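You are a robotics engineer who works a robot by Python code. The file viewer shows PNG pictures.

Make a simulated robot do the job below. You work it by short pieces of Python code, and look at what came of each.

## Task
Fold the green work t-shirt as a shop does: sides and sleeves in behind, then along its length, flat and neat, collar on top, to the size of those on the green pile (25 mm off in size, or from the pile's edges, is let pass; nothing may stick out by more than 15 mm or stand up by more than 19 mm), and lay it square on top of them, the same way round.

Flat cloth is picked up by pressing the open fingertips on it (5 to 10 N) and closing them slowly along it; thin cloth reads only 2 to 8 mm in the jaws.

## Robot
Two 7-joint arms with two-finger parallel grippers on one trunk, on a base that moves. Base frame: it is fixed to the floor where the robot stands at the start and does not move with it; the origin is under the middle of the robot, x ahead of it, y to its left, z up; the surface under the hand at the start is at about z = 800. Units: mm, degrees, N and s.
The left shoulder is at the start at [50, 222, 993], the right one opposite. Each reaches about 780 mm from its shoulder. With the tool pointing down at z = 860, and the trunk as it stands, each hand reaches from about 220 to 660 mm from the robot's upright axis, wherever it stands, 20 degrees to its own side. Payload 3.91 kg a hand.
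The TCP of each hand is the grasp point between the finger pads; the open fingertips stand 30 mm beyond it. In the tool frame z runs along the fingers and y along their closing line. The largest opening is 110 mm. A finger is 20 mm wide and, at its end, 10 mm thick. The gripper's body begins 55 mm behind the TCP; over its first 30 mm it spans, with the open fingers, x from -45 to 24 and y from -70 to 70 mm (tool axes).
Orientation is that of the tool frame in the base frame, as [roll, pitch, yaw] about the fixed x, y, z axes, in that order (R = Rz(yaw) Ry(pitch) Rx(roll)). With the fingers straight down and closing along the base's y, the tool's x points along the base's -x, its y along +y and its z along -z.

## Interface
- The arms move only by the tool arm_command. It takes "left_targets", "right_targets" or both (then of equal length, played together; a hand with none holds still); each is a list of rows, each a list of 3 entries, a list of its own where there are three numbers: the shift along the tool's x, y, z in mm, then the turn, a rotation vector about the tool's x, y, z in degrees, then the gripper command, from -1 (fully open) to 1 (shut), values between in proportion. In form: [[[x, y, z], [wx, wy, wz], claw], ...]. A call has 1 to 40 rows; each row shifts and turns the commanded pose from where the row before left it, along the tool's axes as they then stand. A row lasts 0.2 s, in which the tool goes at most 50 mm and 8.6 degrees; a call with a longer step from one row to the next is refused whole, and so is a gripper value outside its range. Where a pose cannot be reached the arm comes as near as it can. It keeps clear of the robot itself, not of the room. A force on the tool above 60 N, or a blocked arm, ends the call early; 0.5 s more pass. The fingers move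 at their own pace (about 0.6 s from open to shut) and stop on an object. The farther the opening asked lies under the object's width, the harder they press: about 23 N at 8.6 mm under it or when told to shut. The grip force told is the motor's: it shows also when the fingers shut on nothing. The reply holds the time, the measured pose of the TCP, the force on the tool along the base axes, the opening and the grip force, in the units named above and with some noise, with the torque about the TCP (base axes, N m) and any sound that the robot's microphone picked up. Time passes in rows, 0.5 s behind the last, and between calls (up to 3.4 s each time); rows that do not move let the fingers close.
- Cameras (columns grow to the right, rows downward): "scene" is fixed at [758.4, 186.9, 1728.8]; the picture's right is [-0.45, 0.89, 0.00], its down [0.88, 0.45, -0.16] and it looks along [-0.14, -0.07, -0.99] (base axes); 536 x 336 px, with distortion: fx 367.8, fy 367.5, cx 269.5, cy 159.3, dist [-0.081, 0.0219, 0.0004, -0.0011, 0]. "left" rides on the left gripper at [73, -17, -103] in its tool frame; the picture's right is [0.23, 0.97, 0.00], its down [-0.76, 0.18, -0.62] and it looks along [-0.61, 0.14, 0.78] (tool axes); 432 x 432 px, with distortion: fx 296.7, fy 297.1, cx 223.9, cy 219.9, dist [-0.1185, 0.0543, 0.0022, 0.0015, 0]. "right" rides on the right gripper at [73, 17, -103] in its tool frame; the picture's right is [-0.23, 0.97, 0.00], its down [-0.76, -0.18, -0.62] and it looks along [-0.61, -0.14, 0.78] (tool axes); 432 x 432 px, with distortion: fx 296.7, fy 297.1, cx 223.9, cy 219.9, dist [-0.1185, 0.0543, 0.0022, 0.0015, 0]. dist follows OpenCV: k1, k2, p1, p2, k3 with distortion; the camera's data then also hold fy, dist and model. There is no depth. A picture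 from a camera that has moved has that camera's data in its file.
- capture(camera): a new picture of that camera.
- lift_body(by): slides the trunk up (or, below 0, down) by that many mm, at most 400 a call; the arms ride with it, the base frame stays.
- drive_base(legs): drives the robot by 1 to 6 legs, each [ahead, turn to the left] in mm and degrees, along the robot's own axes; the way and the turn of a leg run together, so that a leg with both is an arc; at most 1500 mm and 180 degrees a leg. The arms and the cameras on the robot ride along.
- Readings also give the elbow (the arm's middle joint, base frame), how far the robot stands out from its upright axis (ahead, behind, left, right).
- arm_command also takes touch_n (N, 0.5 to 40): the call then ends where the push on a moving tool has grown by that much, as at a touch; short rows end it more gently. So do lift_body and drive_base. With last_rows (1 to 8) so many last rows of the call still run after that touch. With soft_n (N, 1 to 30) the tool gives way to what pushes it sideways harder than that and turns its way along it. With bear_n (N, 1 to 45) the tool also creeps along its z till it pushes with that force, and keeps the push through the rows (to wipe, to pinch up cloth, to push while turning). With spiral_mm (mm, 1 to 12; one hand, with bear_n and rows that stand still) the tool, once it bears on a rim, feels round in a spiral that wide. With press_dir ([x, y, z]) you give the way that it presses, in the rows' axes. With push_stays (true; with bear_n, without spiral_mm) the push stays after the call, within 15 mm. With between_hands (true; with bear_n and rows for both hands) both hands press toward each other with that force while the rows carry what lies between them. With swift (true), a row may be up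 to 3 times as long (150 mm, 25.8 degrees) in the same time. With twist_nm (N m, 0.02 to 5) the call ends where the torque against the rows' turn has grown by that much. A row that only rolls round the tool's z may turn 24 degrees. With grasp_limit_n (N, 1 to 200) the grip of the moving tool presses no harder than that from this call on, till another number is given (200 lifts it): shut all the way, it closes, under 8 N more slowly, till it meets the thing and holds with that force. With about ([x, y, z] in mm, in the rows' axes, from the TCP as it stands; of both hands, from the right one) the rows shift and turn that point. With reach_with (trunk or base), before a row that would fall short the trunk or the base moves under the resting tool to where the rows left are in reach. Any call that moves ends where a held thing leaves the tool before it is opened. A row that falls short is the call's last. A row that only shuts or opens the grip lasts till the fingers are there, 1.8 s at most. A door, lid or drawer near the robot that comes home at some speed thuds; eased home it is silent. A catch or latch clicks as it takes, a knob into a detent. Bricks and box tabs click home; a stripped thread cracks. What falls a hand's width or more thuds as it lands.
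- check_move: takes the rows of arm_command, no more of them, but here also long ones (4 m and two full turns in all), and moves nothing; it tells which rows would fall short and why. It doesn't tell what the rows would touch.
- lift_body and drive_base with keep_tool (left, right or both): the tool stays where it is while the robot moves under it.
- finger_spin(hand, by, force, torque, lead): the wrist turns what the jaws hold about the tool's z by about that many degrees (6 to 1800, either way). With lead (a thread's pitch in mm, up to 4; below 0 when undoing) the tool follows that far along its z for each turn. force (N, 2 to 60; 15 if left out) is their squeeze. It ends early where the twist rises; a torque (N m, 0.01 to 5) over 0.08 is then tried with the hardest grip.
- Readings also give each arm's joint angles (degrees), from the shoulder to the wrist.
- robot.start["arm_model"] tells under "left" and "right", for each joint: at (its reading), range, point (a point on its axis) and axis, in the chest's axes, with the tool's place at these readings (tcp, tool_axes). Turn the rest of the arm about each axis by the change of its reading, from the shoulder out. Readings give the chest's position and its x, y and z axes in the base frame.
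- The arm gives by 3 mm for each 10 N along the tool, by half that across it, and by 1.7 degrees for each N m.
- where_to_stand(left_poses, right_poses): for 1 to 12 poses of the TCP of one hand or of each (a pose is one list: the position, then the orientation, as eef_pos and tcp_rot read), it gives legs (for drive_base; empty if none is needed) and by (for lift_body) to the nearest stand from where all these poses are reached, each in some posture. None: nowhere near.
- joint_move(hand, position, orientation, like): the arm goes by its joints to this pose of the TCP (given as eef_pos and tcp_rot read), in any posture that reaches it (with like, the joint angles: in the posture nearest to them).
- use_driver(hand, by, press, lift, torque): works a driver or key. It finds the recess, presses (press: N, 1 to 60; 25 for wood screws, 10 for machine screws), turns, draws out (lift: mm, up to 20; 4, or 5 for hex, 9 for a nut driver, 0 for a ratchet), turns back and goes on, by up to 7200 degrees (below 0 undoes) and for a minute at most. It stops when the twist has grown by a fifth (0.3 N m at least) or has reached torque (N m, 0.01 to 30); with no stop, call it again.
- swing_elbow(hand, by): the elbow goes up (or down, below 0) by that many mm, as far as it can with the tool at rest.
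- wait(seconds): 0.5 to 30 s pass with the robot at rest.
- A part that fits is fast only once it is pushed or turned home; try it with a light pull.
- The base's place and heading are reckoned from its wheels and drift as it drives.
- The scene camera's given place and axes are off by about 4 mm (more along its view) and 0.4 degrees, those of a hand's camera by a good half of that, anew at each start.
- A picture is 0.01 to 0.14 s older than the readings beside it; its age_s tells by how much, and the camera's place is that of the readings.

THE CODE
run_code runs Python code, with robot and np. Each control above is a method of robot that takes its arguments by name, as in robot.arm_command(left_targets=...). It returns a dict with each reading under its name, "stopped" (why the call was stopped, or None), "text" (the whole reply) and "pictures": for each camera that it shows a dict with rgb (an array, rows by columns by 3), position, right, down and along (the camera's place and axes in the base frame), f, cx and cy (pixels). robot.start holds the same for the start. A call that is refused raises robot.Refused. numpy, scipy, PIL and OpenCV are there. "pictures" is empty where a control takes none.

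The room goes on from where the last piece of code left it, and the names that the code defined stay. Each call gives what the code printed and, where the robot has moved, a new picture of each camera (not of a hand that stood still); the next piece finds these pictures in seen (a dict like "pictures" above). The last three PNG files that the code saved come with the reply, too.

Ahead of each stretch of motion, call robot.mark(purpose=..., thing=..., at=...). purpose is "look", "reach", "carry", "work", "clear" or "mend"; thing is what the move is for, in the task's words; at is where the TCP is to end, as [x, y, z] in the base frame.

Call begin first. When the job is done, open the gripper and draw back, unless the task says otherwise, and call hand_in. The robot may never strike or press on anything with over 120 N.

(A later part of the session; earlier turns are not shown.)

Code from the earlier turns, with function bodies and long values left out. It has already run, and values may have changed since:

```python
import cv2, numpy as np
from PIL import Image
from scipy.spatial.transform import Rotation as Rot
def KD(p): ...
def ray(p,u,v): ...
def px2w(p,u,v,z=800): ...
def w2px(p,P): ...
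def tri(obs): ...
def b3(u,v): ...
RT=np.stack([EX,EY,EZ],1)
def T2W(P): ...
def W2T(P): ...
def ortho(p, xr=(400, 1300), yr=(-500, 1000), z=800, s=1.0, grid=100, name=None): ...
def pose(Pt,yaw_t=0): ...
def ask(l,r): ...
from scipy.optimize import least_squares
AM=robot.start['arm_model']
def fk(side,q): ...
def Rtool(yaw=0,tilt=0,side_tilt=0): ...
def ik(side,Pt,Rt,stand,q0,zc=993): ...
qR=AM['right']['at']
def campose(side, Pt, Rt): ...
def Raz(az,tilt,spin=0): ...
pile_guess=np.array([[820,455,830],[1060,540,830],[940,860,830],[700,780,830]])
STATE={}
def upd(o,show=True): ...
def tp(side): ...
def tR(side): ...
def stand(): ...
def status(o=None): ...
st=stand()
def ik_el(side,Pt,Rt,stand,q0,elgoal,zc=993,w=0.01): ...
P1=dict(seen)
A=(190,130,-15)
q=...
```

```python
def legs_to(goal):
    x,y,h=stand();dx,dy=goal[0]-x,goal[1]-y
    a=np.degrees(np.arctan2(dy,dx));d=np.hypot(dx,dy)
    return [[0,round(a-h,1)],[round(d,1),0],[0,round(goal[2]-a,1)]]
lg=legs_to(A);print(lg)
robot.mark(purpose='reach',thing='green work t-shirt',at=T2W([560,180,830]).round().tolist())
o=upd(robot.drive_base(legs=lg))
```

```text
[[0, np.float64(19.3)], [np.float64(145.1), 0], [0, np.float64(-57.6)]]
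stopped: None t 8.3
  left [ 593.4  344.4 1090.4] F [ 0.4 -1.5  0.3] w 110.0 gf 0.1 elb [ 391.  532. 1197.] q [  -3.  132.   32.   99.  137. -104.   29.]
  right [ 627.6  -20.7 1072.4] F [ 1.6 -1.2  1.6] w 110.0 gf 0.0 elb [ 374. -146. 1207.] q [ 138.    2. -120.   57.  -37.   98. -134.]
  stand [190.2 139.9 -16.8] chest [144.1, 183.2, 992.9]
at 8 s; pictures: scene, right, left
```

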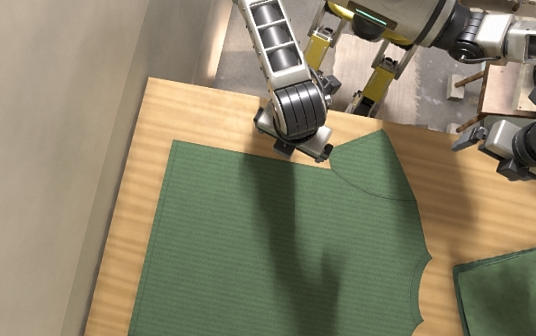

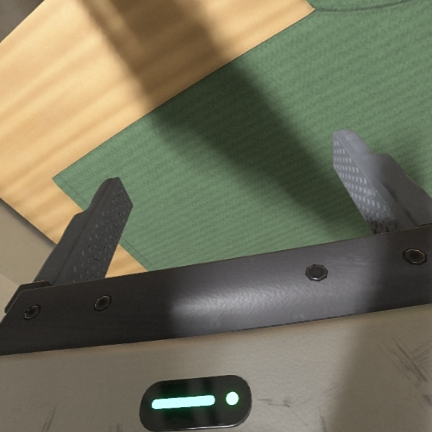

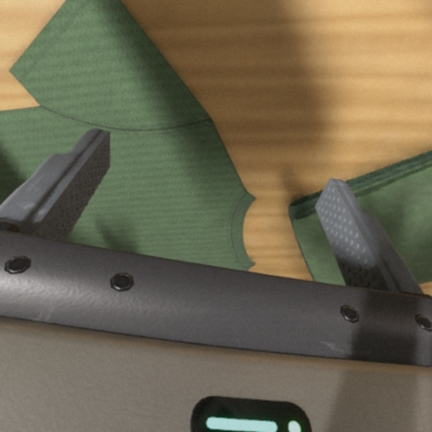

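```python
P2_=dict(seen)
for nm,(u,v) in {'hem':(51.5,178),'pit':(316,9)}.items():
    print('R',nm,W2T(px2w(P2_['right'],u,v)).round(1))
for nm,(u,v) in {'slv1':(9.5,70),'pit':(40,106),'sh':(211,119),'neckN':(256,198),'neckF':(255,263)}.items():
    print('L',nm,W2T(px2w(P2_['left'],u,v)).round(1))
st=stand()
for P,az,t in(([720,500,1130],28,22),([740,520,1130],25,22),([760,540,1140],25,18),([700,480,1130],30,25)):
    R=Raz(az,t);c=campose('left',P,R)
    print(P,w2px(c,T2W(pile_guess)).round().tolist())
    q,e,el=ik('left',P,R,st,[140,30,-130,70,130,-90,80]);print(q.round(),round(e,1),el.round())
for yaw in (90,-90):
    q=[140,30,-130,70,130,-90,yaw]
    for P2,t2 in [([560,180,830],0),([490,200,870],0)]:
        q,e,el=ik('left',P2,Rtool(yaw,t2),st,q);print('   ',P2,q.round(),round(e,1),el.round())
```

```text
R hem [ 620.9 -317.3  800. ]
R pit [619.7  97.5 800. ]
L slv1 [571.2  72.5 800. ]
L pit [618.7  92.6 800. ]
L sh [656.9 323.1 800. ]
L neckN [790.6 384.2 800. ]
L neckF [942.  383.2 800. ]
[720, 500, 1130] [[161.0, 4.0], [135.0, 145.0], [299.0, 193.0], [397.0, 106.0]]
[ 169.   55. -143.   74.  103. -103.   46.] 0.0 [ 420.  552. 1165.]
[740, 520, 1130] [[156.0, -19.0], [138.0, 138.0], [311.0, 184.0], [414.0, 82.0]]
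[ 165.   54. -144.   67.  103. -100.   37.] 0.0 [ 429.  545. 1166.]
[760, 540, 1140] [[149.0, -29.0], [132.0, 139.0], [308.0, 186.0], [410.0, 74.0]]
[ 157.   48. -144.   49.  108. -102.   26.] 0.0 [ 456.  515. 1177.]
[700, 480, 1130] [[165.0, 11.0], [135.0, 140.0], [292.0, 190.0], [388.0, 114.0]]
[ 170.   59. -138.   84.   99. -106.   55.] 0.0 [ 415.  563. 1154.]
    [560, 180, 830] [ 145.   23. -147.  126.  127.  -46.  168.] 0.0 [ 500.  388. 1211.]
    [490, 200, 870] [ 159.   26. -144.  139.  134.  -48.  172.] 0.0 [ 444.  419. 1242.]
    [560, 180, 830] [ 145.   23. -147.  126.  127.  -46.  -12.] 0.0 [ 500.  388. 1211.]
    [490, 200, 870] [ 158.   27. -143.  139.  132.  -49.   -6.] 0.0 [ 451.  425. 1237.]
at 8 s; pictures: none, as the robot has not moved
```

```python
def eul(Rt): return Rot.from_matrix(RT@Rt).as_euler('xyz',degrees=True).round(2).tolist()
P=[745,520,1150];R=Raz(24,14);c=campose('left',P,R)
print(w2px(c,T2W(pile_guess)).round().tolist())
q,e,el=ik('left',P,R,st,[150,40,-130,60,115,-100,30]);print(q.round(),round(e,1),el.round())
if e<1:
    robot.mark(purpose='look',thing='green pile',at=T2W(P).round().tolist())
    try:
        o=upd(robot.joint_move(hand='left',position=T2W(P).round(1).tolist(),orientation=eul(R),like=q.round(1).tolist()))
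    except robot.Refused as ex: print('refused',ex)
```

```text
[[159.0, 16.0], [140.0, 163.0], [308.0, 204.0], [397.0, 100.0]]
[ 155.   47. -138.   48.  108. -109.   27.] 0.0 [ 460.  510. 1179.]
refused it found no way there; nothing moved
at 8 s; pictures: scene
```

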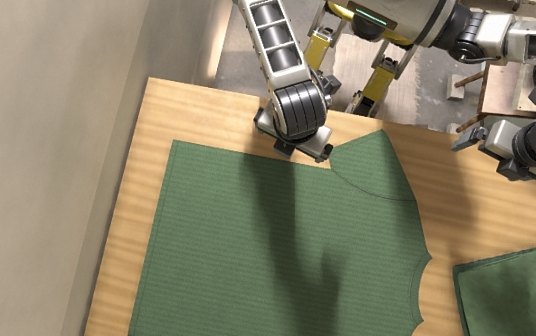

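```python
from scipy.spatial.transform import Slerp
def rows_from(P0,R0,poses):
    """poses: list of (P_table,R_table,claw) one per row"""
    out=[];P=np.array(P0,float);R=np.array(R0)
    for Pn,Rn,c in poses:
        Pn=np.array(Pn,float)
        out.append([(R.T@(Pn-P)).round(3).tolist(),Rot.from_matrix(R.T@Rn).as_rotvec(degrees=True).round(4).tolist(),float(np.clip(c,-1,1))])
        P=Pn;R=Rn
    return out
def claw(w): return 1-2*w/110.
def line(P0,R0,P1,R1,n,c0=-1,c1=None,ease=True):
    c1=c0 if c1 is None else c1
    sl=Slerp([0,1],Rot.from_matrix([R0,R1]));out=[]
    for i in range(1,n+1):
        t=i/n;s=(0.5*t+0.5*(3*t*t-2*t**3)) if ease else t
        out.append((np.array(P0,float)*(1-s)+np.array(P1,float)*s,sl(s).as_matrix(),c0+(c1-c0)*t))
    return out
rws=rows_from(tp('left'),tR('left'),line(tp('left'),tR('left'),P,R,9))
print(robot.check_move(left_targets=rws)['text'])
q0=np.array(STATE['left_joint angles'])
def dev(qa,qb,side='left'):
    pa=fk(side,qa)[0];pb=fk(side,qb)[0];d=[];zz=[]
    for t in np.linspace(0,1,21):
        p=fk(side,qa*(1-t)+qb*t)[0];u=np.clip((p-pa)@(pb-pa)/((pb-pa)@(pb-pa)),0,1);d.append(np.linalg.norm(p-pa-u*(pb-pa)));zz.append(p[2]-min(pa[2],pb[2]))
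    return round(max(d)),round(min(zz))
print(dev(q0,q))
for P_,az,t in (([745,520,1150],24,14),([700,560,1150],15,20),([660,580,1130],10,28),([640,620,1130],0,30)):
    R_=Raz(az,t);print(P_,w2px(campose('left',P_,R_),T2W(pile_guess)).round().tolist())
    for g in ([150,47,-138,48,108,-109,27],[110,60,-90,70,100,-100,40],[70,70,-50,70,110,-100,40],[-40,120,60,70,110,-100,30]):
        qq,e,el=ik('left',P_,R_,st,g);print('   ',qq.round(),round(e,1),el.round(),dev(q0,qq))
```

```text
every row is in reach
(187, -144)
[745, 520, 1150] [[159.0, 16.0], [140.0, 163.0], [308.0, 204.0], [397.0, 100.0]]
    [ 155.   48. -137.   48.  107. -109.   27.] 0.0 [ 461.  511. 1178.] (186, -143)
    [ 148.   51. -118.   48.   94. -115.   29.] 0.0 [ 475.  517. 1157.] (179, -124)
    [ 148.   51. -118.   48.   94. -115.   29.] 0.0 [ 475.  517. 1157.] (179, -124)
    [ -29.  130.   55.   48.   99. -113.   28.] 0.0 [ 470.  515. 1165.] (37, 0)
[700, 560, 1150] [[126.0, 17.0], [143.0, 156.0], [314.0, 179.0], [388.0, 63.0]]
    [ 170.   61. -137.   65.   98. -110.   22.] 0.0 [ 416.  568. 1145.] (150, -105)
    [ 162.   64. -122.   65.   91. -115.   22.] 0.0 [ 431.  571. 1129.] (145, -93)
    [ 162.   64. -122.   65.   91. -115.   22.] 0.0 [ 431.  571. 1129.] (145, -93)
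    [ -18.  116.   58.   65.   91. -115.   22.] 0.0 [ 431.  571. 1129.] (38, 0)
[660, 580, 1130] [[111.0, 18.0], [148.0, 144.0], [319.0, 161.0], [388.0, 44.0]]
    [ 170.   79. -118.   82.   83. -115.   20.] 11.7 [ 407.  608. 1066.] (113, -70)
    [ 170.   79. -118.   82.   83. -115.   20.] 11.7 [ 407.  608. 1066.] (113, -70)
    [ 170.   79. -118.   82.   83. -115.   20.] 11.7 [ 407.  608. 1066.] (113, -70)
    [   1.  103.   49.   83.   86. -115.   21.] 0.0 [ 396.  610. 1073.] (30, 0)
[640, 620, 1130] [[105.0, 37.0], [163.0, 148.0], [334.0, 148.0], [380.0, 16.0]]
    [ 170.   84. -111.   78.   79. -115.    3.] 25.0 [ 402.  615. 1041.] (97, -54)
    [ 170.   84. -111.   78.   79. -115.    3.] 25.0 [ 402.  615. 1041.] (97, -54)
    [ 36. 116.  -2.  78. 107. -98.   2.] 0.0 [ 322.  611. 1111.] (29, 0)
    [  22.  100.   32.   78.   87. -115.    4.] 0.0 [ 378.  619. 1059.] (36, 0)
at 8 s; pictures: scene
```

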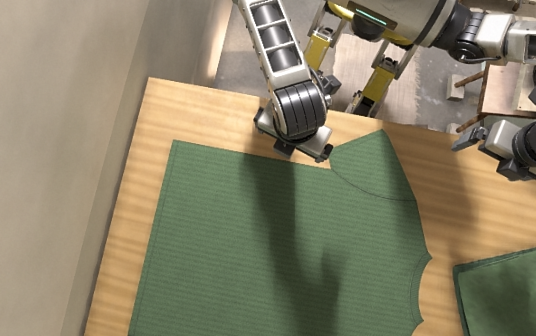

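```python
qa=np.array([-29,130,55,48,99,-113,28.])
for Pb,yaw in (([560,180,900],-90),([560,180,900],90),([600,250,950],-45)):
    qb,e,el=ik('left',Pb,Rtool(yaw,0),st,[145,23,-140,120,127,-50,yaw+78]);print(qb.round(),e,dev(qa,qb))
robot.mark(purpose='look',thing='green pile',at=T2W(P).round().tolist())
o=upd(robot.arm_command(left_targets=rws))
LK=o['pictures']['left']
Image.fromarray(LK['rgb']).resize((1296,1296),Image.LANCZOS).save('left_big.png')
ortho(LK,xr=(600,1400),yr=(200,1100),z=830,s=1.3,name='o.png');
```

```text
[ 151.   29. -140.  122.  133.  -61.  -16.] 0.002144266919287564 (192, 0)
[ 151.   29. -140.  122.  133.  -61.  165.] 0.0021431780958213334 (192, 0)
[ 159.   41. -146.  116.  133.  -75.   16.] 0.0053677632307494935 (197, -26)
stopped: None t 10.6
  left [ 745.2  519.6 1150.3] F [ 2.1 -0.9 -0.3] w 110.0 gf 0.0 elb [ 448.  493. 1199.] q [ -20.  138.   24.   47.  121. -103.   23.]
  right [ 627.7  -21.  1072.5] F [ 0.9 -0.1  0.9] w 110.0 gf 0.1 elb [ 373. -146. 1207.] q [ 138.    2. -120.   57.  -37.   98. -134.]
  stand [190.2 139.9 -16.8] chest [144.1, 183.1, 992.9]
Traceback (most recent call last):
  File "code15", line 7, in <module>
    LK=o['pictures']['left']
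       ~~~~~~~~~~~~~^^^^^^^^
KeyError: 'left'
at 11 s; pictures: scene, left
```

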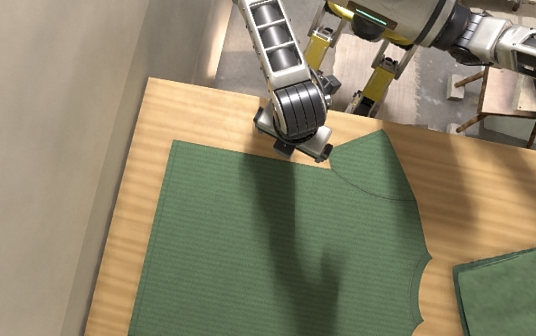

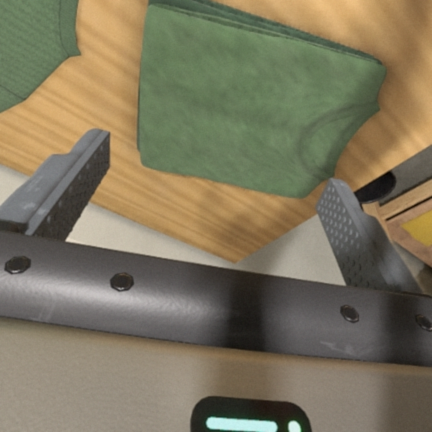

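```python
def cap(cam,n=1):
    ps=[robot.capture(camera=cam)['pictures'][cam] for _ in range(n)]
    p=dict(ps[-1]);p['rgb']=np.mean([q['rgb'] for q in ps],0).round().astype(np.uint8);return p
LK=cap('left',4);SC1=cap('scene',4)
Image.fromarray(LK['rgb'][:280]).resize((1728,1120),Image.LANCZOS).save('left_big.png')
ortho(LK,xr=(600,1400),yr=(200,1100),z=830,s=1.3,name='o.png');
Image.fromarray(SC1['rgb'][230:,410:]).resize((1008,848),Image.LANCZOS).save('sc_pile.png')
```

```text
at 11 s; pictures: left_big.png, o.png, sc_pile.png
```

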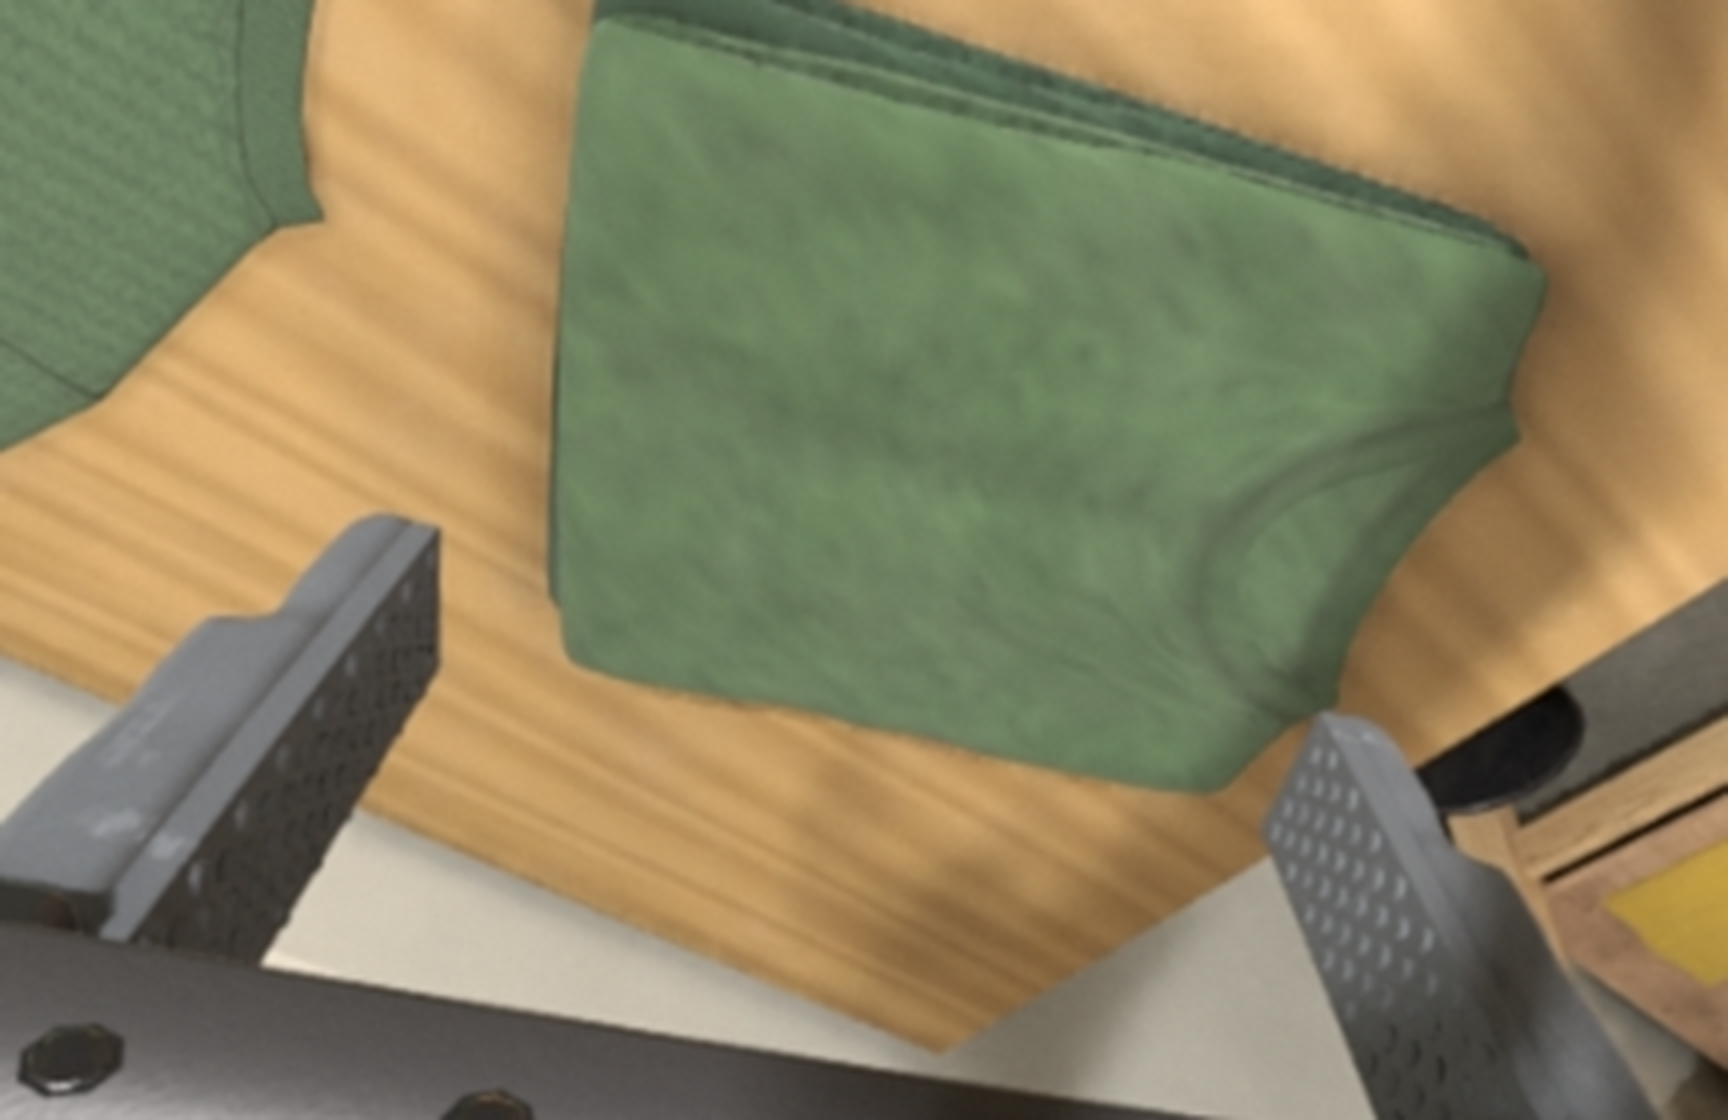

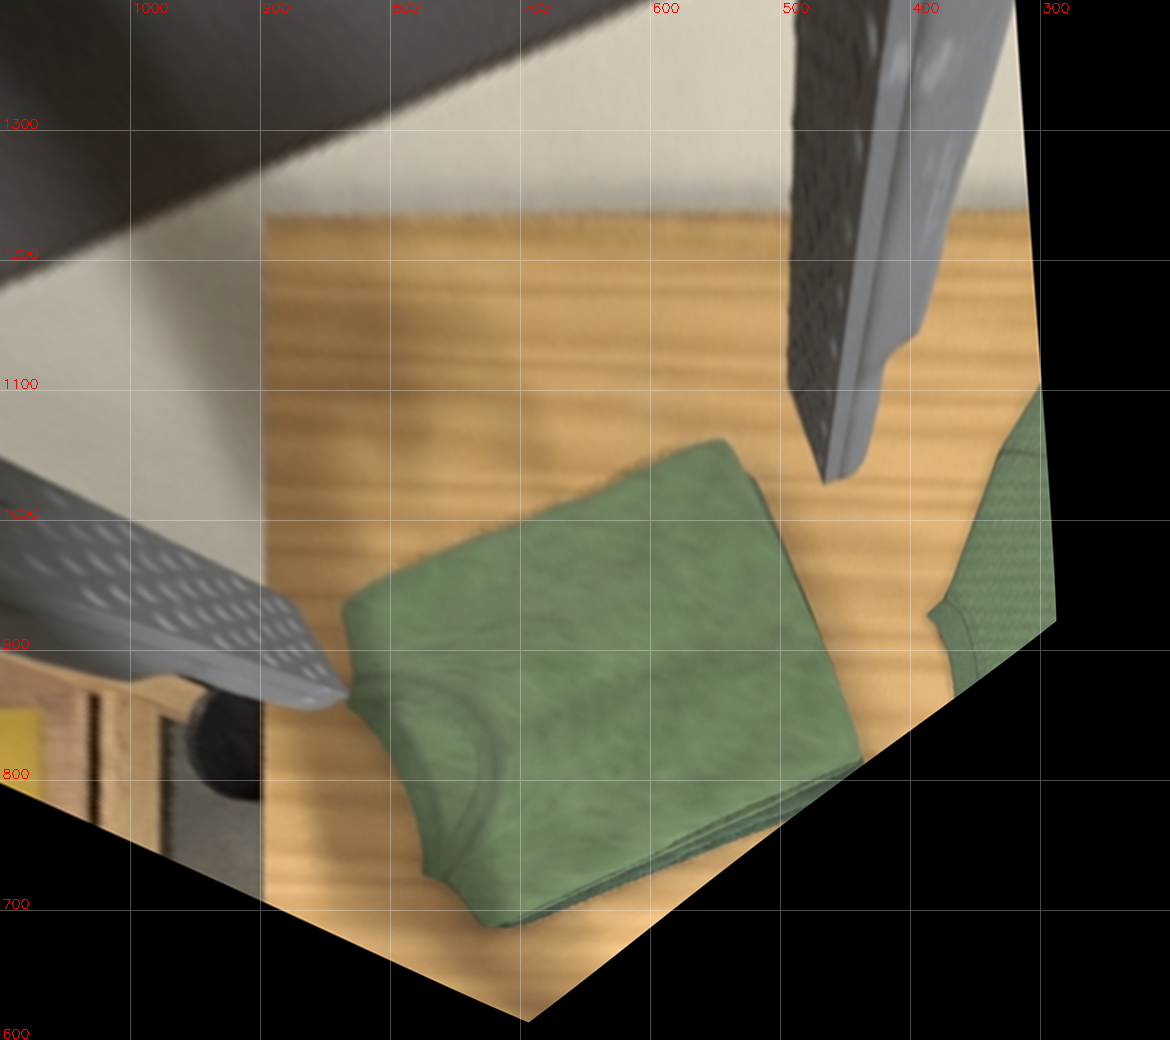

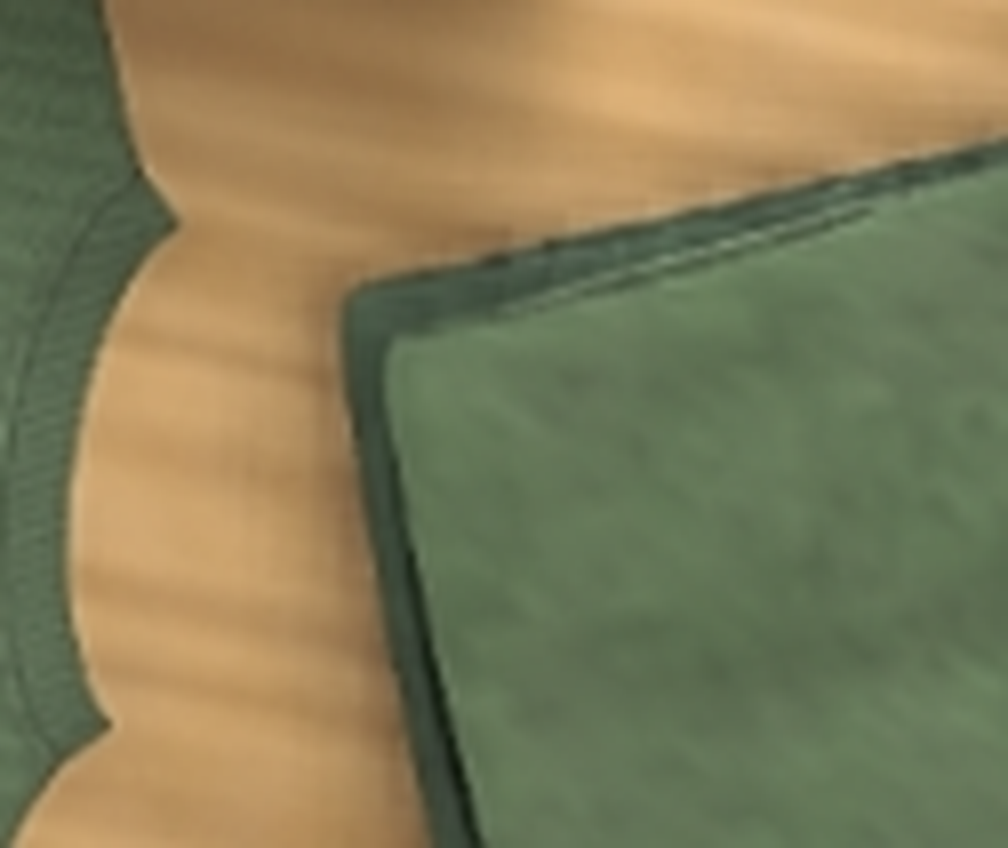

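```python
def b4(u,v): return ((u+.5)/4-.5,(v+.5)/4-.5)
Image.fromarray(P2_['left']['rgb'][130:310,230:432]).resize((1212,1080),Image.LANCZOS).save('l2.png')
def b8(u,v): return (410+(u+.5)/8-.5,230+(v+.5)/8-.5)
# register: table-level points in the look picture vs. the scene
for nm,uv in {'neckF':(324,218),'shF':(103,398),'tabfar':(942,1053),'tabfar2':(0,655),'tableft':(1728,578)}.items():
    print(nm,W2T(px2w(LK,*b4(*uv))).round(1))
print('scene neckF',W2T(px2w(SC1,*b8(112,725))).round(1))
off=px2w(LK,*b4(324,218))-px2w(SC1,*b8(112,725));print('off',W2T(off))
SCo=dict(SC1);SCo['position']=SC1['position']+off
Pq,e=tri([(SCo,*b8(392,340)),(LK,*b4(603,22))]);print('top corner',W2T(Pq).round(1),e)
print('bottom corner',W2T(px2w(SCo,*b8(346,290),803)).round(1))
for z in(820,830,840):
    C={k:W2T(px2w(LK,*b4(*uv),z)) for k,uv in {'foldN':(596,15),'foldF':(565,660),'shF':(1220,795),'shN':(1550,268),'neckN':(1520,440),'neckF':(1338,700),'neckmid':(1415,550)}.items()}
    print(z,{k:v[:2].round().tolist() for k,v in C.items()})
    u=(C['shN']+C['shF']-C['foldN']-C['foldF']);u/=np.linalg.norm(u);v=np.array([u[1],-u[0],0])
    print('  axis',np.degrees(np.arctan2(u[1],u[0])).round(1),{k:[round((p-C['foldN'])@u),round((p-C['foldN'])@v)] for k,p in C.items()})
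```

```text
neckF [946.5 381.4 800. ]
shF [1079.9  322.9  800. ]
tabfar [1273.7  929.1  800. ]
tabfar2 [1282.9  297.4  800. ]
tableft [709.8 930.7 800. ]
scene neckF [954.1 386.7 800. ]
off [-7.67997801 -5.24652641  0.        ]
top corner [816.1 439.6 828. ] [1.1060483010871691, 1.1060483010871107]
bottom corner [803.7 435.4 803. ]
820 {'foldN': [820.0, 437.0], 'foldF': [1073.0, 544.0], 'shF': [941.0, 850.0], 'shN': [685.0, 732.0], 'neckN': [729.0, 783.0], 'neckF': [861.0, 841.0], 'neckmid': [786.0, 796.0]}
  axis 113.9 {'foldN': [0, 0], 'foldF': [-5, 275], 'shF': [328, 278], 'shN': [324, -3], 'neckN': [353, 57], 'neckF': [353, 201], 'neckmid': [342, 115]}
830 {'foldN': [816.0, 438.0], 'foldF': [1063.0, 542.0], 'shF': [935.0, 840.0], 'shN': [685.0, 725.0], 'neckN': [728.0, 775.0], 'neckF': [856.0, 832.0], 'neckmid': [783.0, 788.0]}
  axis 113.9 {'foldN': [0, 0], 'foldF': [-5, 268], 'shF': [320, 272], 'shN': [316, -3], 'neckN': [345, 56], 'neckF': [345, 196], 'neckmid': [334, 112]}
840 {'foldN': [812.0, 438.0], 'foldF': [1053.0, 540.0], 'shF': [928.0, 831.0], 'shN': [684.0, 719.0], 'neckN': [726.0, 768.0], 'neckF': [851.0, 823.0], 'neckmid': [780.0, 780.0]}
  axis 113.9 {'foldN': [0, 0], 'foldF': [-5, 262], 'shF': [312, 265], 'shN': [308, -3], 'neckN': [336, 55], 'neckF': [336, 191], 'neckmid': [325, 109]}
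at 11 s; pictures: l2.png
```

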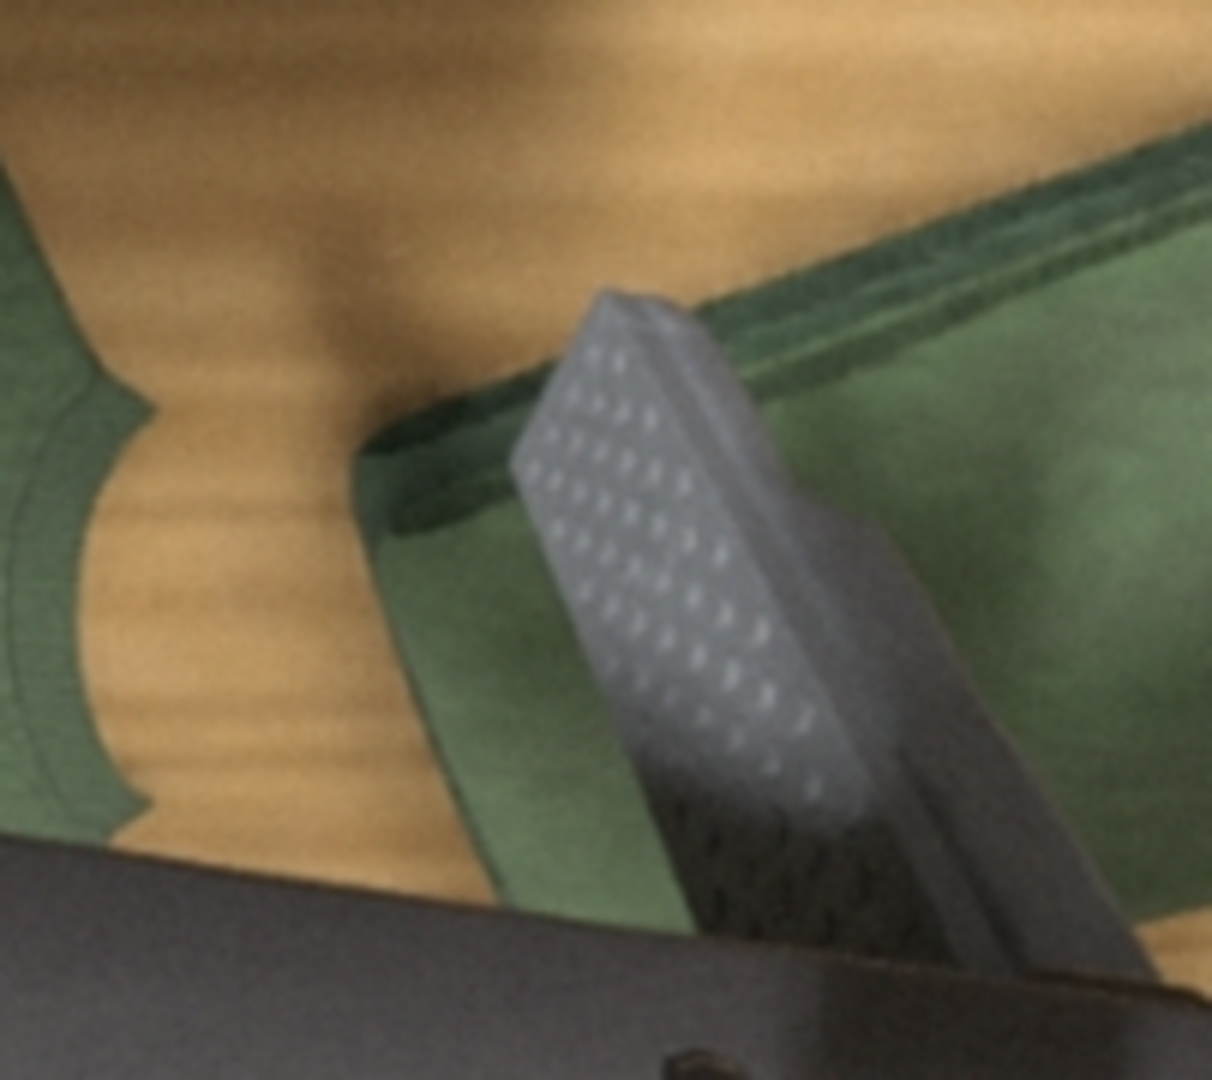

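```python
st=stand();print(st)
def back(st,d): return (st[0]+d*np.cos(np.radians(st[2])),st[1]+d*np.sin(np.radians(st[2])),st[2])
def tcp_from_tip(tip,R): return np.array(tip,float)-30*R[:,2]
sB=back(st,-230);sh=np.array([sB[0]-st[0],sB[1]-st[1],0]);print(sh)
sC=back(st,40)
XF=731+sh[0]
seq={'left':[(st,[525,180,860],35),(st,[525,180,806],35),(sB,np.array([525,180,840])+sh,35),(sB,[XF,180+sh[1],1000],10),(sC,[XF,180+sh[1],1000],10),(sC,[XF+206,180+sh[1],830],-30)],
'right':[(st,[634,-280,860],35),(st,[634,-280,806],35),(sB,np.array([634,-280,820])+sh,35),(sB,[XF,-280+sh[1],895],10),(sC,[XF,-280+sh[1],895],10),(sC,[XF+97,-280+sh[1],825],-30)]}
for side,gs in(('left',[[145,23,-140,120,127,-50,90],[145,23,-140,120,-53,50,-90]]),('right',[qR])):
  for g in gs:
    q=g;print(side)
    for s_,tip,t in seq[side]:
        R=Rtool(0,t);q,e,el=ik(side,tcp_from_tip(tip,R),R,s_,q);print('  ',np.round(tip),t,q.round(),round(e,1),el.round(), dev(np.array(STATE['left_joint angles']),q) if side=='left' and t==35 else '')
```

```text
(np.float64(190.1811065349606), np.float64(139.89591386862583), -16.8)
[-220.18348443   66.4773133     0.        ]
left
   [525 180 860] 35 [ 161.   11. -130.  144.  101.  -53.  127.] 20.4 [ 419.  344. 1267.] (205, 0)
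   [525 180 806] 35 [ 149.    1. -133.  144.   86.  -52.  145.] 25.1 [ 456.  282. 1242.] (234, 0)
   [305. 246. 840.] 35 [ 153.   10. -128.  144.   94.  -57.  134.] 23.3 [ 232.  397. 1251.] (218, 0)
   [ 511.  246. 1000.] 10 [ 136.   30. -120.   79.  120.  -90.   57.] 0.0 [ 304.  478. 1178.] 
   [ 511.  246. 1000.] 10 [ 165.   54. -111.  133.  139.  -95.   89.] 0.0 [ 460.  532. 1174.] 
   [717. 246. 830.] -30 [ 112.   39. -124.   73.  133. -100.   43.] 0.0 [ 609.  428. 1075.] 
left
   [525 180 860] 35 [ 170.    2. -135.  144.  -72.   41.  -57.] 20.4 [ 364.  316. 1284.] (339, -8)
   [525 180 806] 35 [ 159.   -9. -138.  144.  -91.   37.  -34.] 25.0 [ 397.  247. 1261.] (356, -15)
   [305. 246. 840.] 35 [ 166.   -2. -136.  144.  -78.   39.  -50.] 23.3 [ 155.  356. 1278.] (347, -11)
   [ 511.  246. 1000.] 10 [ 142.   26. -131.   79.  -52.   84. -127.] 0.0 [ 286.  466. 1202.] 
   [ 511.  246. 1000.] 10 [ 170.   53. -116.  133.  -40.   93.  -94.] 0.0 [ 447.  532. 1182.] 
   [717. 246. 830.] -30 [ 114.   38. -127.   73.  -45.   98. -138.] 0.0 [ 608.  424. 1083.] 
right
   [ 634 -280  860] 35 [ 133.   57. -137.  105.  -87.   44. -152.] 0.0 [ 237. -358. 1101.] 
   [ 634 -280  806] 35 [ 126.   56. -139.  106.  -95.   37. -146.] 0.0 [ 249. -361. 1086.] 
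   [ 414. -214.  820.] 35 [ 128.   56. -138.  106.  -93.   39. -148.] 0.0 [  25. -294. 1090.] 
   [ 511. -214.  895.] 10 [ 101.   27.  -88.   49.  -90.   90. -172.] 15.4 [ 177. -210. 1047.] 
   [ 511. -214.  895.] 10 [ 107.   67.  -84.  124.  -78.   97. -138.] 0.0 [ 258. -391. 1035.] 
   [ 608. -214.  825.] -30 [  98.   27. -101.   63.  -70.  115. -159.] 0.0 [ 439. -289. 1028.]
at 11 s; pictures: none, as the robot has not moved
```

```python
sA=back(st,-80);sB=back(st,-235);sC=back(st,60)
sh=np.array([-225,60,0]);XF=731+sh[0]
seq={'left':[(sA,[525,180,900],30),(sA,[525,180,806],35),(sB,np.array([525,180,840])+sh,35),(sB,[XF,180+sh[1],1000],25),(sC,[XF,180+sh[1],1000],25),(sC,[XF+206,180+sh[1],830],-40)],
'right':[(sA,[634,-280,860],35),(sA,[634,-280,806],35),(sB,np.array([634,-280,820])+sh,35),(sB,[XF,-280+sh[1],895],25),(sC,[XF,-280+sh[1],895],25),(sC,[XF+97,-280+sh[1],825],-40)]}
qn=np.array(STATE['left_joint angles'])
for side,g in(('left',[145,23,-140,120,127,-50,90]),('right',qR)):
    q=g;print(side)
    for s_,tip,t in seq[side]:
        R=Rtool(0,t);q,e,el=ik_el(side,tcp_from_tip(tip,R),R,s_,q,[400,300 if side=='left' else 0,1400]);print('  ',np.round(s_),np.round(tip),t,q.round(),round(e,1),el.round(), dev(qn,q) if side=='left' else '')
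# least-swing ends for the posture change
for tip in ([525,180,900],[560,230,930],[600,280,950]):
  for t in (10,30):
    R=Rtool(0,t)
    for elg in ([400,300,1400],[300,600,1150],[300,700,1000]):
        q,e,el=ik_el('left',tcp_from_tip(tip,R),R,sA,[130,40,-110,110,110,-70,90],elg);print(tip,t,q.round(),round(e,1),el.round(),dev(qn,q))
```

```text
left
   [114. 163. -17.] [525 180 900] 30 [ 166.   12. -144.  131.  113.  -43.   99.] 0.0 [ 324.  383. 1274.] (225, -34)
   [114. 163. -17.] [525 180 806] 35 [ 147.    6. -144.  137.   74.  -47.  139.] 0.0 [ 401.  330. 1233.] (268, -29)
   [-35. 208. -17.] [300 240 840] 35 [ 147.   11. -124.  141.   95.  -63.  133.] 28.7 [ 251.  398. 1235.] (222, 0)
   [-35. 208. -17.] [ 506  240 1000] 25 [ 155.   21. -144.   94.  127.  -64.   60.] 0.0 [ 232.  461. 1242.] (272, -164)
   [248. 123. -17.] [ 506  240 1000] 25 [167.  52. -98. 141. 137. -95. 101.] 4.6 [ 469.  521. 1186.] (133, 0)
   [248. 123. -17.] [712 240 830] -40 [ 118.   31. -144.   71.  152.  -99.   34.] 0.0 [ 629.  388. 1103.] (284, -84)
right
   [114. 163. -17.] [ 634 -280  860] 35 [ 128.   40. -143.   83.  -64.   36. -169.] 0.2 [ 232. -296. 1124.] 
   [114. 163. -17.] [ 634 -280  806] 35 [ 122.   40. -144.   83.  -68.   30. -166.] 0.0 [ 245. -299. 1104.] 
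   [-35. 208. -17.] [ 409 -220  820] 35 [ 132.   55. -144.  105.  -89.   36. -150.] 0.1 [  21. -287. 1102.] 
   [-35. 208. -17.] [ 506 -220  895] 25 [ 103.   38.  -94.   65.  -87.   74. -169.] 1.4 [ 129. -250. 1048.] 
   [248. 123. -17.] [ 506 -220  895] 25 [ 167.   77. -144.  140.  -81.   75. -139.] 0.1 [ 181. -389. 1067.] 
   [248. 123. -17.] [ 603 -220  825] -40 [ 111.   18. -135.   61.  -44.  109. -169.] 0.1 [ 472. -257. 1081.] 
[525, 180, 900] 10 [ 157.   19. -144.  117.  136.  -55.   71.] 0.0 [ 370.  408. 1250.] (228, -46)
[525, 180, 900] 10 [ 142.   33. -124.  117.  118.  -72.   85.] 0.0 [ 431.  454. 1189.] (232, -48)
[525, 180, 900] 10 [115.  40. -94. 117. 103. -93.  93.] 0.0 [ 485.  468. 1095.] (234, -55)
[525, 180, 900] 30 [ 166.   12. -144.  131.  113.  -43.   99.] 0.0 [ 324.  383. 1274.] (225, -34)
[525, 180, 900] 30 [ 144.   31. -122.  131.   96.  -71.  107.] 0.0 [ 423.  447. 1200.] (234, -47)
[525, 180, 900] 30 [116.  38. -94. 131.  85. -96. 107.] 0.0 [ 486.  460. 1101.] (240, -61)
[560, 230, 930] 10 [ 157.   31. -144.  113.  130.  -66.   65.] 0.0 [ 378.  467. 1227.] (237, -76)
[560, 230, 930] 10 [ 147.   41. -129.  113.  119.  -77.   73.] 0.0 [ 412.  495. 1184.] (235, -71)
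[560, 230, 930] 10 [119.  49. -94. 113. 105. -97.  81.] 0.0 [ 464.  508. 1095.] (230, -66)
[560, 230, 930] 30 [ 164.   31. -144.  129.  106.  -57.   88.] 0.0 [ 351.  473. 1240.] (233, -66)
[560, 230, 930] 30 [ 151.   42. -128.  129.   98.  -72.   92.] 0.0 [ 397.  505. 1190.] (233, -64)
[560, 230, 930] 30 [121.  50. -95. 129.  87. -95.  93.] 0.0 [ 457.  518. 1098.] (230, -64)
[600, 280, 950] 10 [ 156.   40. -144.  105.  125.  -75.   56.] 0.0 [ 384.  505. 1201.] (250, -101)
[600, 280, 950] 10 [ 150.   45. -134.  105.  119.  -81.   60.] 0.0 [ 401.  519. 1176.] (249, -96)
[600, 280, 950] 10 [ 121.   54.  -95.  105.  103. -101.   68.] 0.0 [ 449.  534. 1089.] (238, -78)
[600, 280, 950] 30 [ 163.   45. -144.  123.  102.  -66.   76.] 0.1 [ 362.  532. 1196.] (246, -88)
[600, 280, 950] 30 [ 158.   49. -138.  123.   99.  -71.   77.] 0.0 [ 375.  542. 1177.] (245, -86)
[600, 280, 950] 30 [123.  60. -96. 123.  87. -94.  78.] 0.0 [ 432.  557. 1083.] (233, -70)
at 11 s; pictures: none, as the robot has not moved
```

```python
res=[]
for X in (540,570,600):
 for Y in (150,200):
  for Z in (900,950,1000):
   for t in (0,15,30):
    R=Rtool(0,t)
    for elg in ([400,300,1400],[300,650,1100]):
        q,e,el=ik_el('left',[X,Y,Z],R,st,[130,40,-110,110,110,-70,90],elg)
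        if e<0.5: res.append((dev(qn,q),X,Y,Z,t,q.round().tolist()))
res.sort(key=lambda r:r[0][0])
for r in res[:25]: print(r)
```

```text
((186, -42), 540, 200, 1000, 30, [167.0, 37.0, -124.0, 135.0, 116.0, -74.0, 95.0])
((186, -42), 540, 200, 1000, 30, [165.0, 38.0, -122.0, 135.0, 115.0, -75.0, 96.0])
((190, -47), 540, 150, 1000, 30, [167.0, 24.0, -125.0, 128.0, 121.0, -67.0, 96.0])
((190, -48), 540, 200, 1000, 15, [167.0, 36.0, -130.0, 126.0, 131.0, -74.0, 81.0])
((190, -47), 540, 200, 1000, 15, [161.0, 40.0, -124.0, 126.0, 127.0, -79.0, 85.0])
((193, -53), 540, 150, 1000, 15, [167.0, 23.0, -132.0, 120.0, 138.0, -67.0, 79.0])
((193, -52), 540, 150, 1000, 30, [160.0, 28.0, -118.0, 128.0, 116.0, -73.0, 100.0])
((195, -18), 540, 200, 950, 30, [167.0, 32.0, -132.0, 141.0, 110.0, -62.0, 102.0])
((196, -56), 540, 150, 1000, 15, [156.0, 30.0, -119.0, 120.0, 128.0, -76.0, 88.0])
((196, -21), 540, 200, 950, 15, [167.0, 32.0, -138.0, 132.0, 127.0, -62.0, 83.0])
((196, -21), 540, 200, 950, 30, [158.0, 38.0, -123.0, 141.0, 105.0, -72.0, 105.0])
((197, -23), 540, 200, 950, 15, [155.0, 41.0, -124.0, 132.0, 119.0, -73.0, 91.0])
((197, -56), 540, 200, 1000, 0, [155.0, 40.0, -124.0, 117.0, 137.0, -84.0, 77.0])
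((198, -21), 540, 150, 950, 15, [167.0, 17.0, -138.0, 126.0, 137.0, -54.0, 81.0])
((198, -61), 540, 200, 1000, 0, [167.0, 31.0, -139.0, 117.0, 147.0, -76.0, 66.0])
((199, -19), 540, 150, 950, 30, [167.0, 18.0, -131.0, 134.0, 116.0, -55.0, 103.0])
((201, -59), 570, 200, 1000, 30, [167.0, 36.0, -130.0, 131.0, 114.0, -70.0, 90.0])
((201, -58), 570, 200, 1000, 30, [161.0, 40.0, -123.0, 131.0, 111.0, -76.0, 93.0])
((202, -66), 540, 150, 1000, 0, [167.0, 18.0, -141.0, 112.0, 157.0, -70.0, 62.0])
((202, -32), 540, 200, 950, 0, [165.0, 29.0, -144.0, 124.0, 144.0, -65.0, 67.0])
((202, -30), 540, 200, 950, 0, [149.0, 42.0, -125.0, 124.0, 130.0, -78.0, 81.0])
((203, -64), 540, 150, 1000, 0, [150.0, 31.0, -120.0, 112.0, 139.0, -82.0, 80.0])
((204, -64), 570, 150, 1000, 30, [167.0, 22.0, -131.0, 125.0, 120.0, -63.0, 91.0])
((204, -65), 570, 200, 1000, 15, [167.0, 33.0, -136.0, 122.0, 131.0, -71.0, 75.0])
((204, -62), 570, 200, 1000, 15, [157.0, 40.0, -124.0, 122.0, 124.0, -80.0, 81.0])
at 11 s; pictures: none, as the robot has not moved
```

```python
done=False
for P,t,g in (([540,200,990],18,[160,40,-124,128,124,-77,88]),([540,200,950],15,[155,41,-124,132,119,-73,91]),([540,200,1000],30,[165,38,-122,135,115,-75,96])):
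    R=Rtool(0,t);q,e,el=ik('left',P,R,st,g);print(q.round(),e,dev(qn,q))
    robot.mark(purpose='reach',thing='green work t-shirt (near sleeve)',at=T2W(P).round().tolist())
    try:
        o=upd(robot.joint_move(hand='left',position=T2W(P).round(1).tolist(),orientation=eul(R),like=q.round(1).tolist()));done=True;break
    except robot.Refused as ex: print('refused',ex)
```

```text
[ 161.   40. -123.  129.  123.  -77.   88.] 0.00024838384417666946 (190, -40)
stopped: None t 16.8
  left [540.  200.2 990. ] F [ 1.2 -0.  -0.6] w 110.0 gf 0.0 elb [ 448.  485. 1204.] q [ 158.   42. -120.  129.  122.  -80.   89.]
  right [ 627.7  -21.  1072.4] F [-0.6 -0.6  0.8] w 110.0 gf 0.1 elb [ 375. -147. 1205.] q [ 137.    2. -119.   57.  -38.   98. -134.]
  stand [190.2 139.9 -16.8] chest [144.1, 183.1, 992.6]
at 17 s; pictures: scene, left
```

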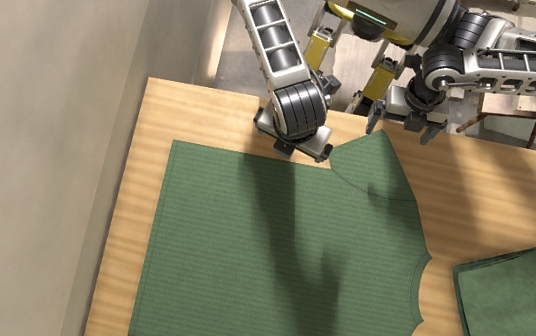

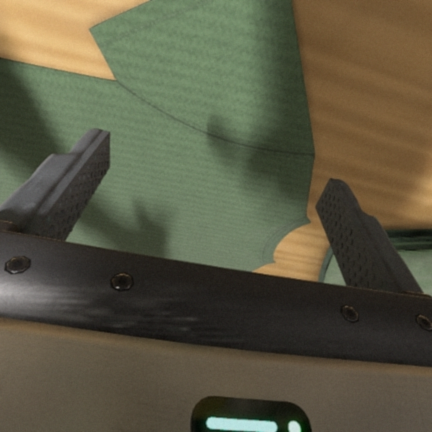

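```python
robot.mark(purpose='reach',thing='green work t-shirt (near edge)',at=T2W([510,180,860]).round().tolist())
o=upd(robot.drive_base(legs=[[-80,0]]))
def yawline(tip0,ypt0,tip1,ypt1,n,c0,c1):
    out=[]
    for i in range(1,n+1):
        t=i/n;s=0.5*t+0.5*(3*t*t-2*t**3)
        y=ypt0[0]+(ypt1[0]-ypt0[0])*t;tl=ypt0[1]+(ypt1[1]-ypt0[1])*s
        R=Rtool(y,tl);out.append((tcp_from_tip(np.array(tip0,float)*(1-s)+np.array(tip1,float)*s,R),R,c0+(c1-c0)*t))
    return out
def tip(side): return tp(side)+30*tR(side)[:,2]
def maxstep(rows): return round(max(np.linalg.norm(r[0]) for r in rows),1),round(max(np.linalg.norm(r[1]) for r in rows),2)
n=21
pr=yawline(tip('right'),(stand()[2],0),[625,-275,850],(-180,35),n,-1,claw(56))
pl=yawline(tip('left'),(0,18),[515,180,850],(0,35),n,-1,claw(56))
rr=rows_from(tp('right'),tR('right'),pr);rl=rows_from(tp('left'),tR('left'),pl)
print(maxstep(rr),maxstep(rl))
print(robot.check_move(left_targets=rl,right_targets=rr)['text'])
```

```text
stopped: None t 18.0
  left [463.3 222.8 990.1] F [-0.2  0.5 -0.1] w 110.0 gf 0.0 elb [ 372.  507. 1204.] q [ 158.   42. -120.  129.  122.  -80.   89.]
  right [ 550.7    1.5 1072.6] F [ 0.6 -0.4  1.1] w 110.0 gf 0.1 elb [ 298. -124. 1205.] q [ 137.    2. -119.   57.  -38.   98. -134.]
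  stand [114.3 157.9 -17. ] chest [63.9, 183.7, 992.5]
(np.float64(20.5), np.float64(8.04)) (np.float64(7.6), np.float64(1.01))
every row is in reach
at 18 s; pictures: scene, right, left
```

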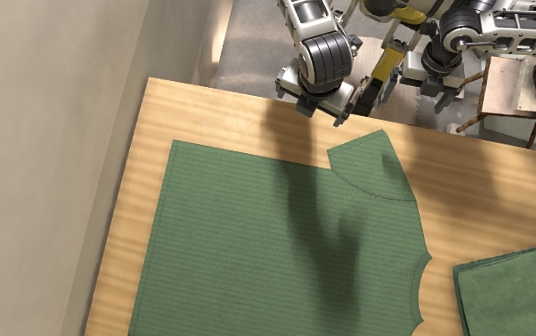

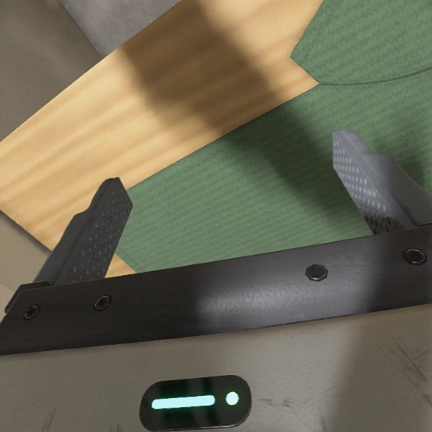

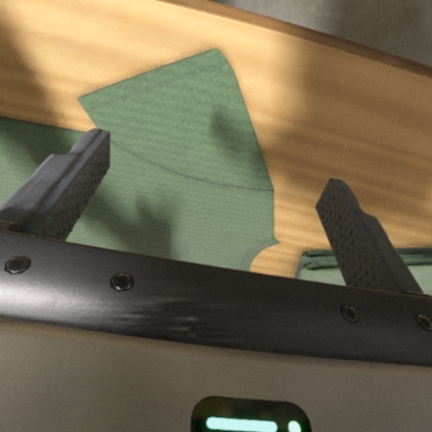

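```python
robot.mark(purpose='reach',thing='green work t-shirt (near sleeve and hem corner)',at=T2W(pl[-1][0]).round().tolist())
o=upd(robot.arm_command(left_targets=rl,right_targets=rr))
Lp=cap('left',2);Rp=cap('right',2)
a=ortho(Lp,xr=(450,750),yr=(30,330),z=801,s=2.5,grid=50);b=ortho(Rp,xr=(500,800),yr=(-430,-130),z=801,s=2.5,grid=50)
Image.fromarray(np.hstack([a,b])).save('o.png');print(tip('left'),tip('right'))
```

```text
stopped: None t 22.7
  left [497.6 180.9 874.9] F [ 1.2 -0.2  1. ] w 56.2 gf 0.0 elb [ 443.  416. 1188.] q [ 138.   27. -125.  139.   80.  -71.  124.]
  right [ 607.7 -275.4  874.3] F [-1.7  1.5  1. ] w 55.8 gf 0.1 elb [ 220. -326. 1079.] q [ 117.   48. -124.   86.  -83.   46.   20.]
  stand [113.9 158.  -17. ] chest [63.7, 183.8, 992.7]
[514.86437318 180.88108524 850.35550848] [ 624.82278793 -275.51219888  849.66567381]
at 23 s; pictures: scene, right, left, o.png
```

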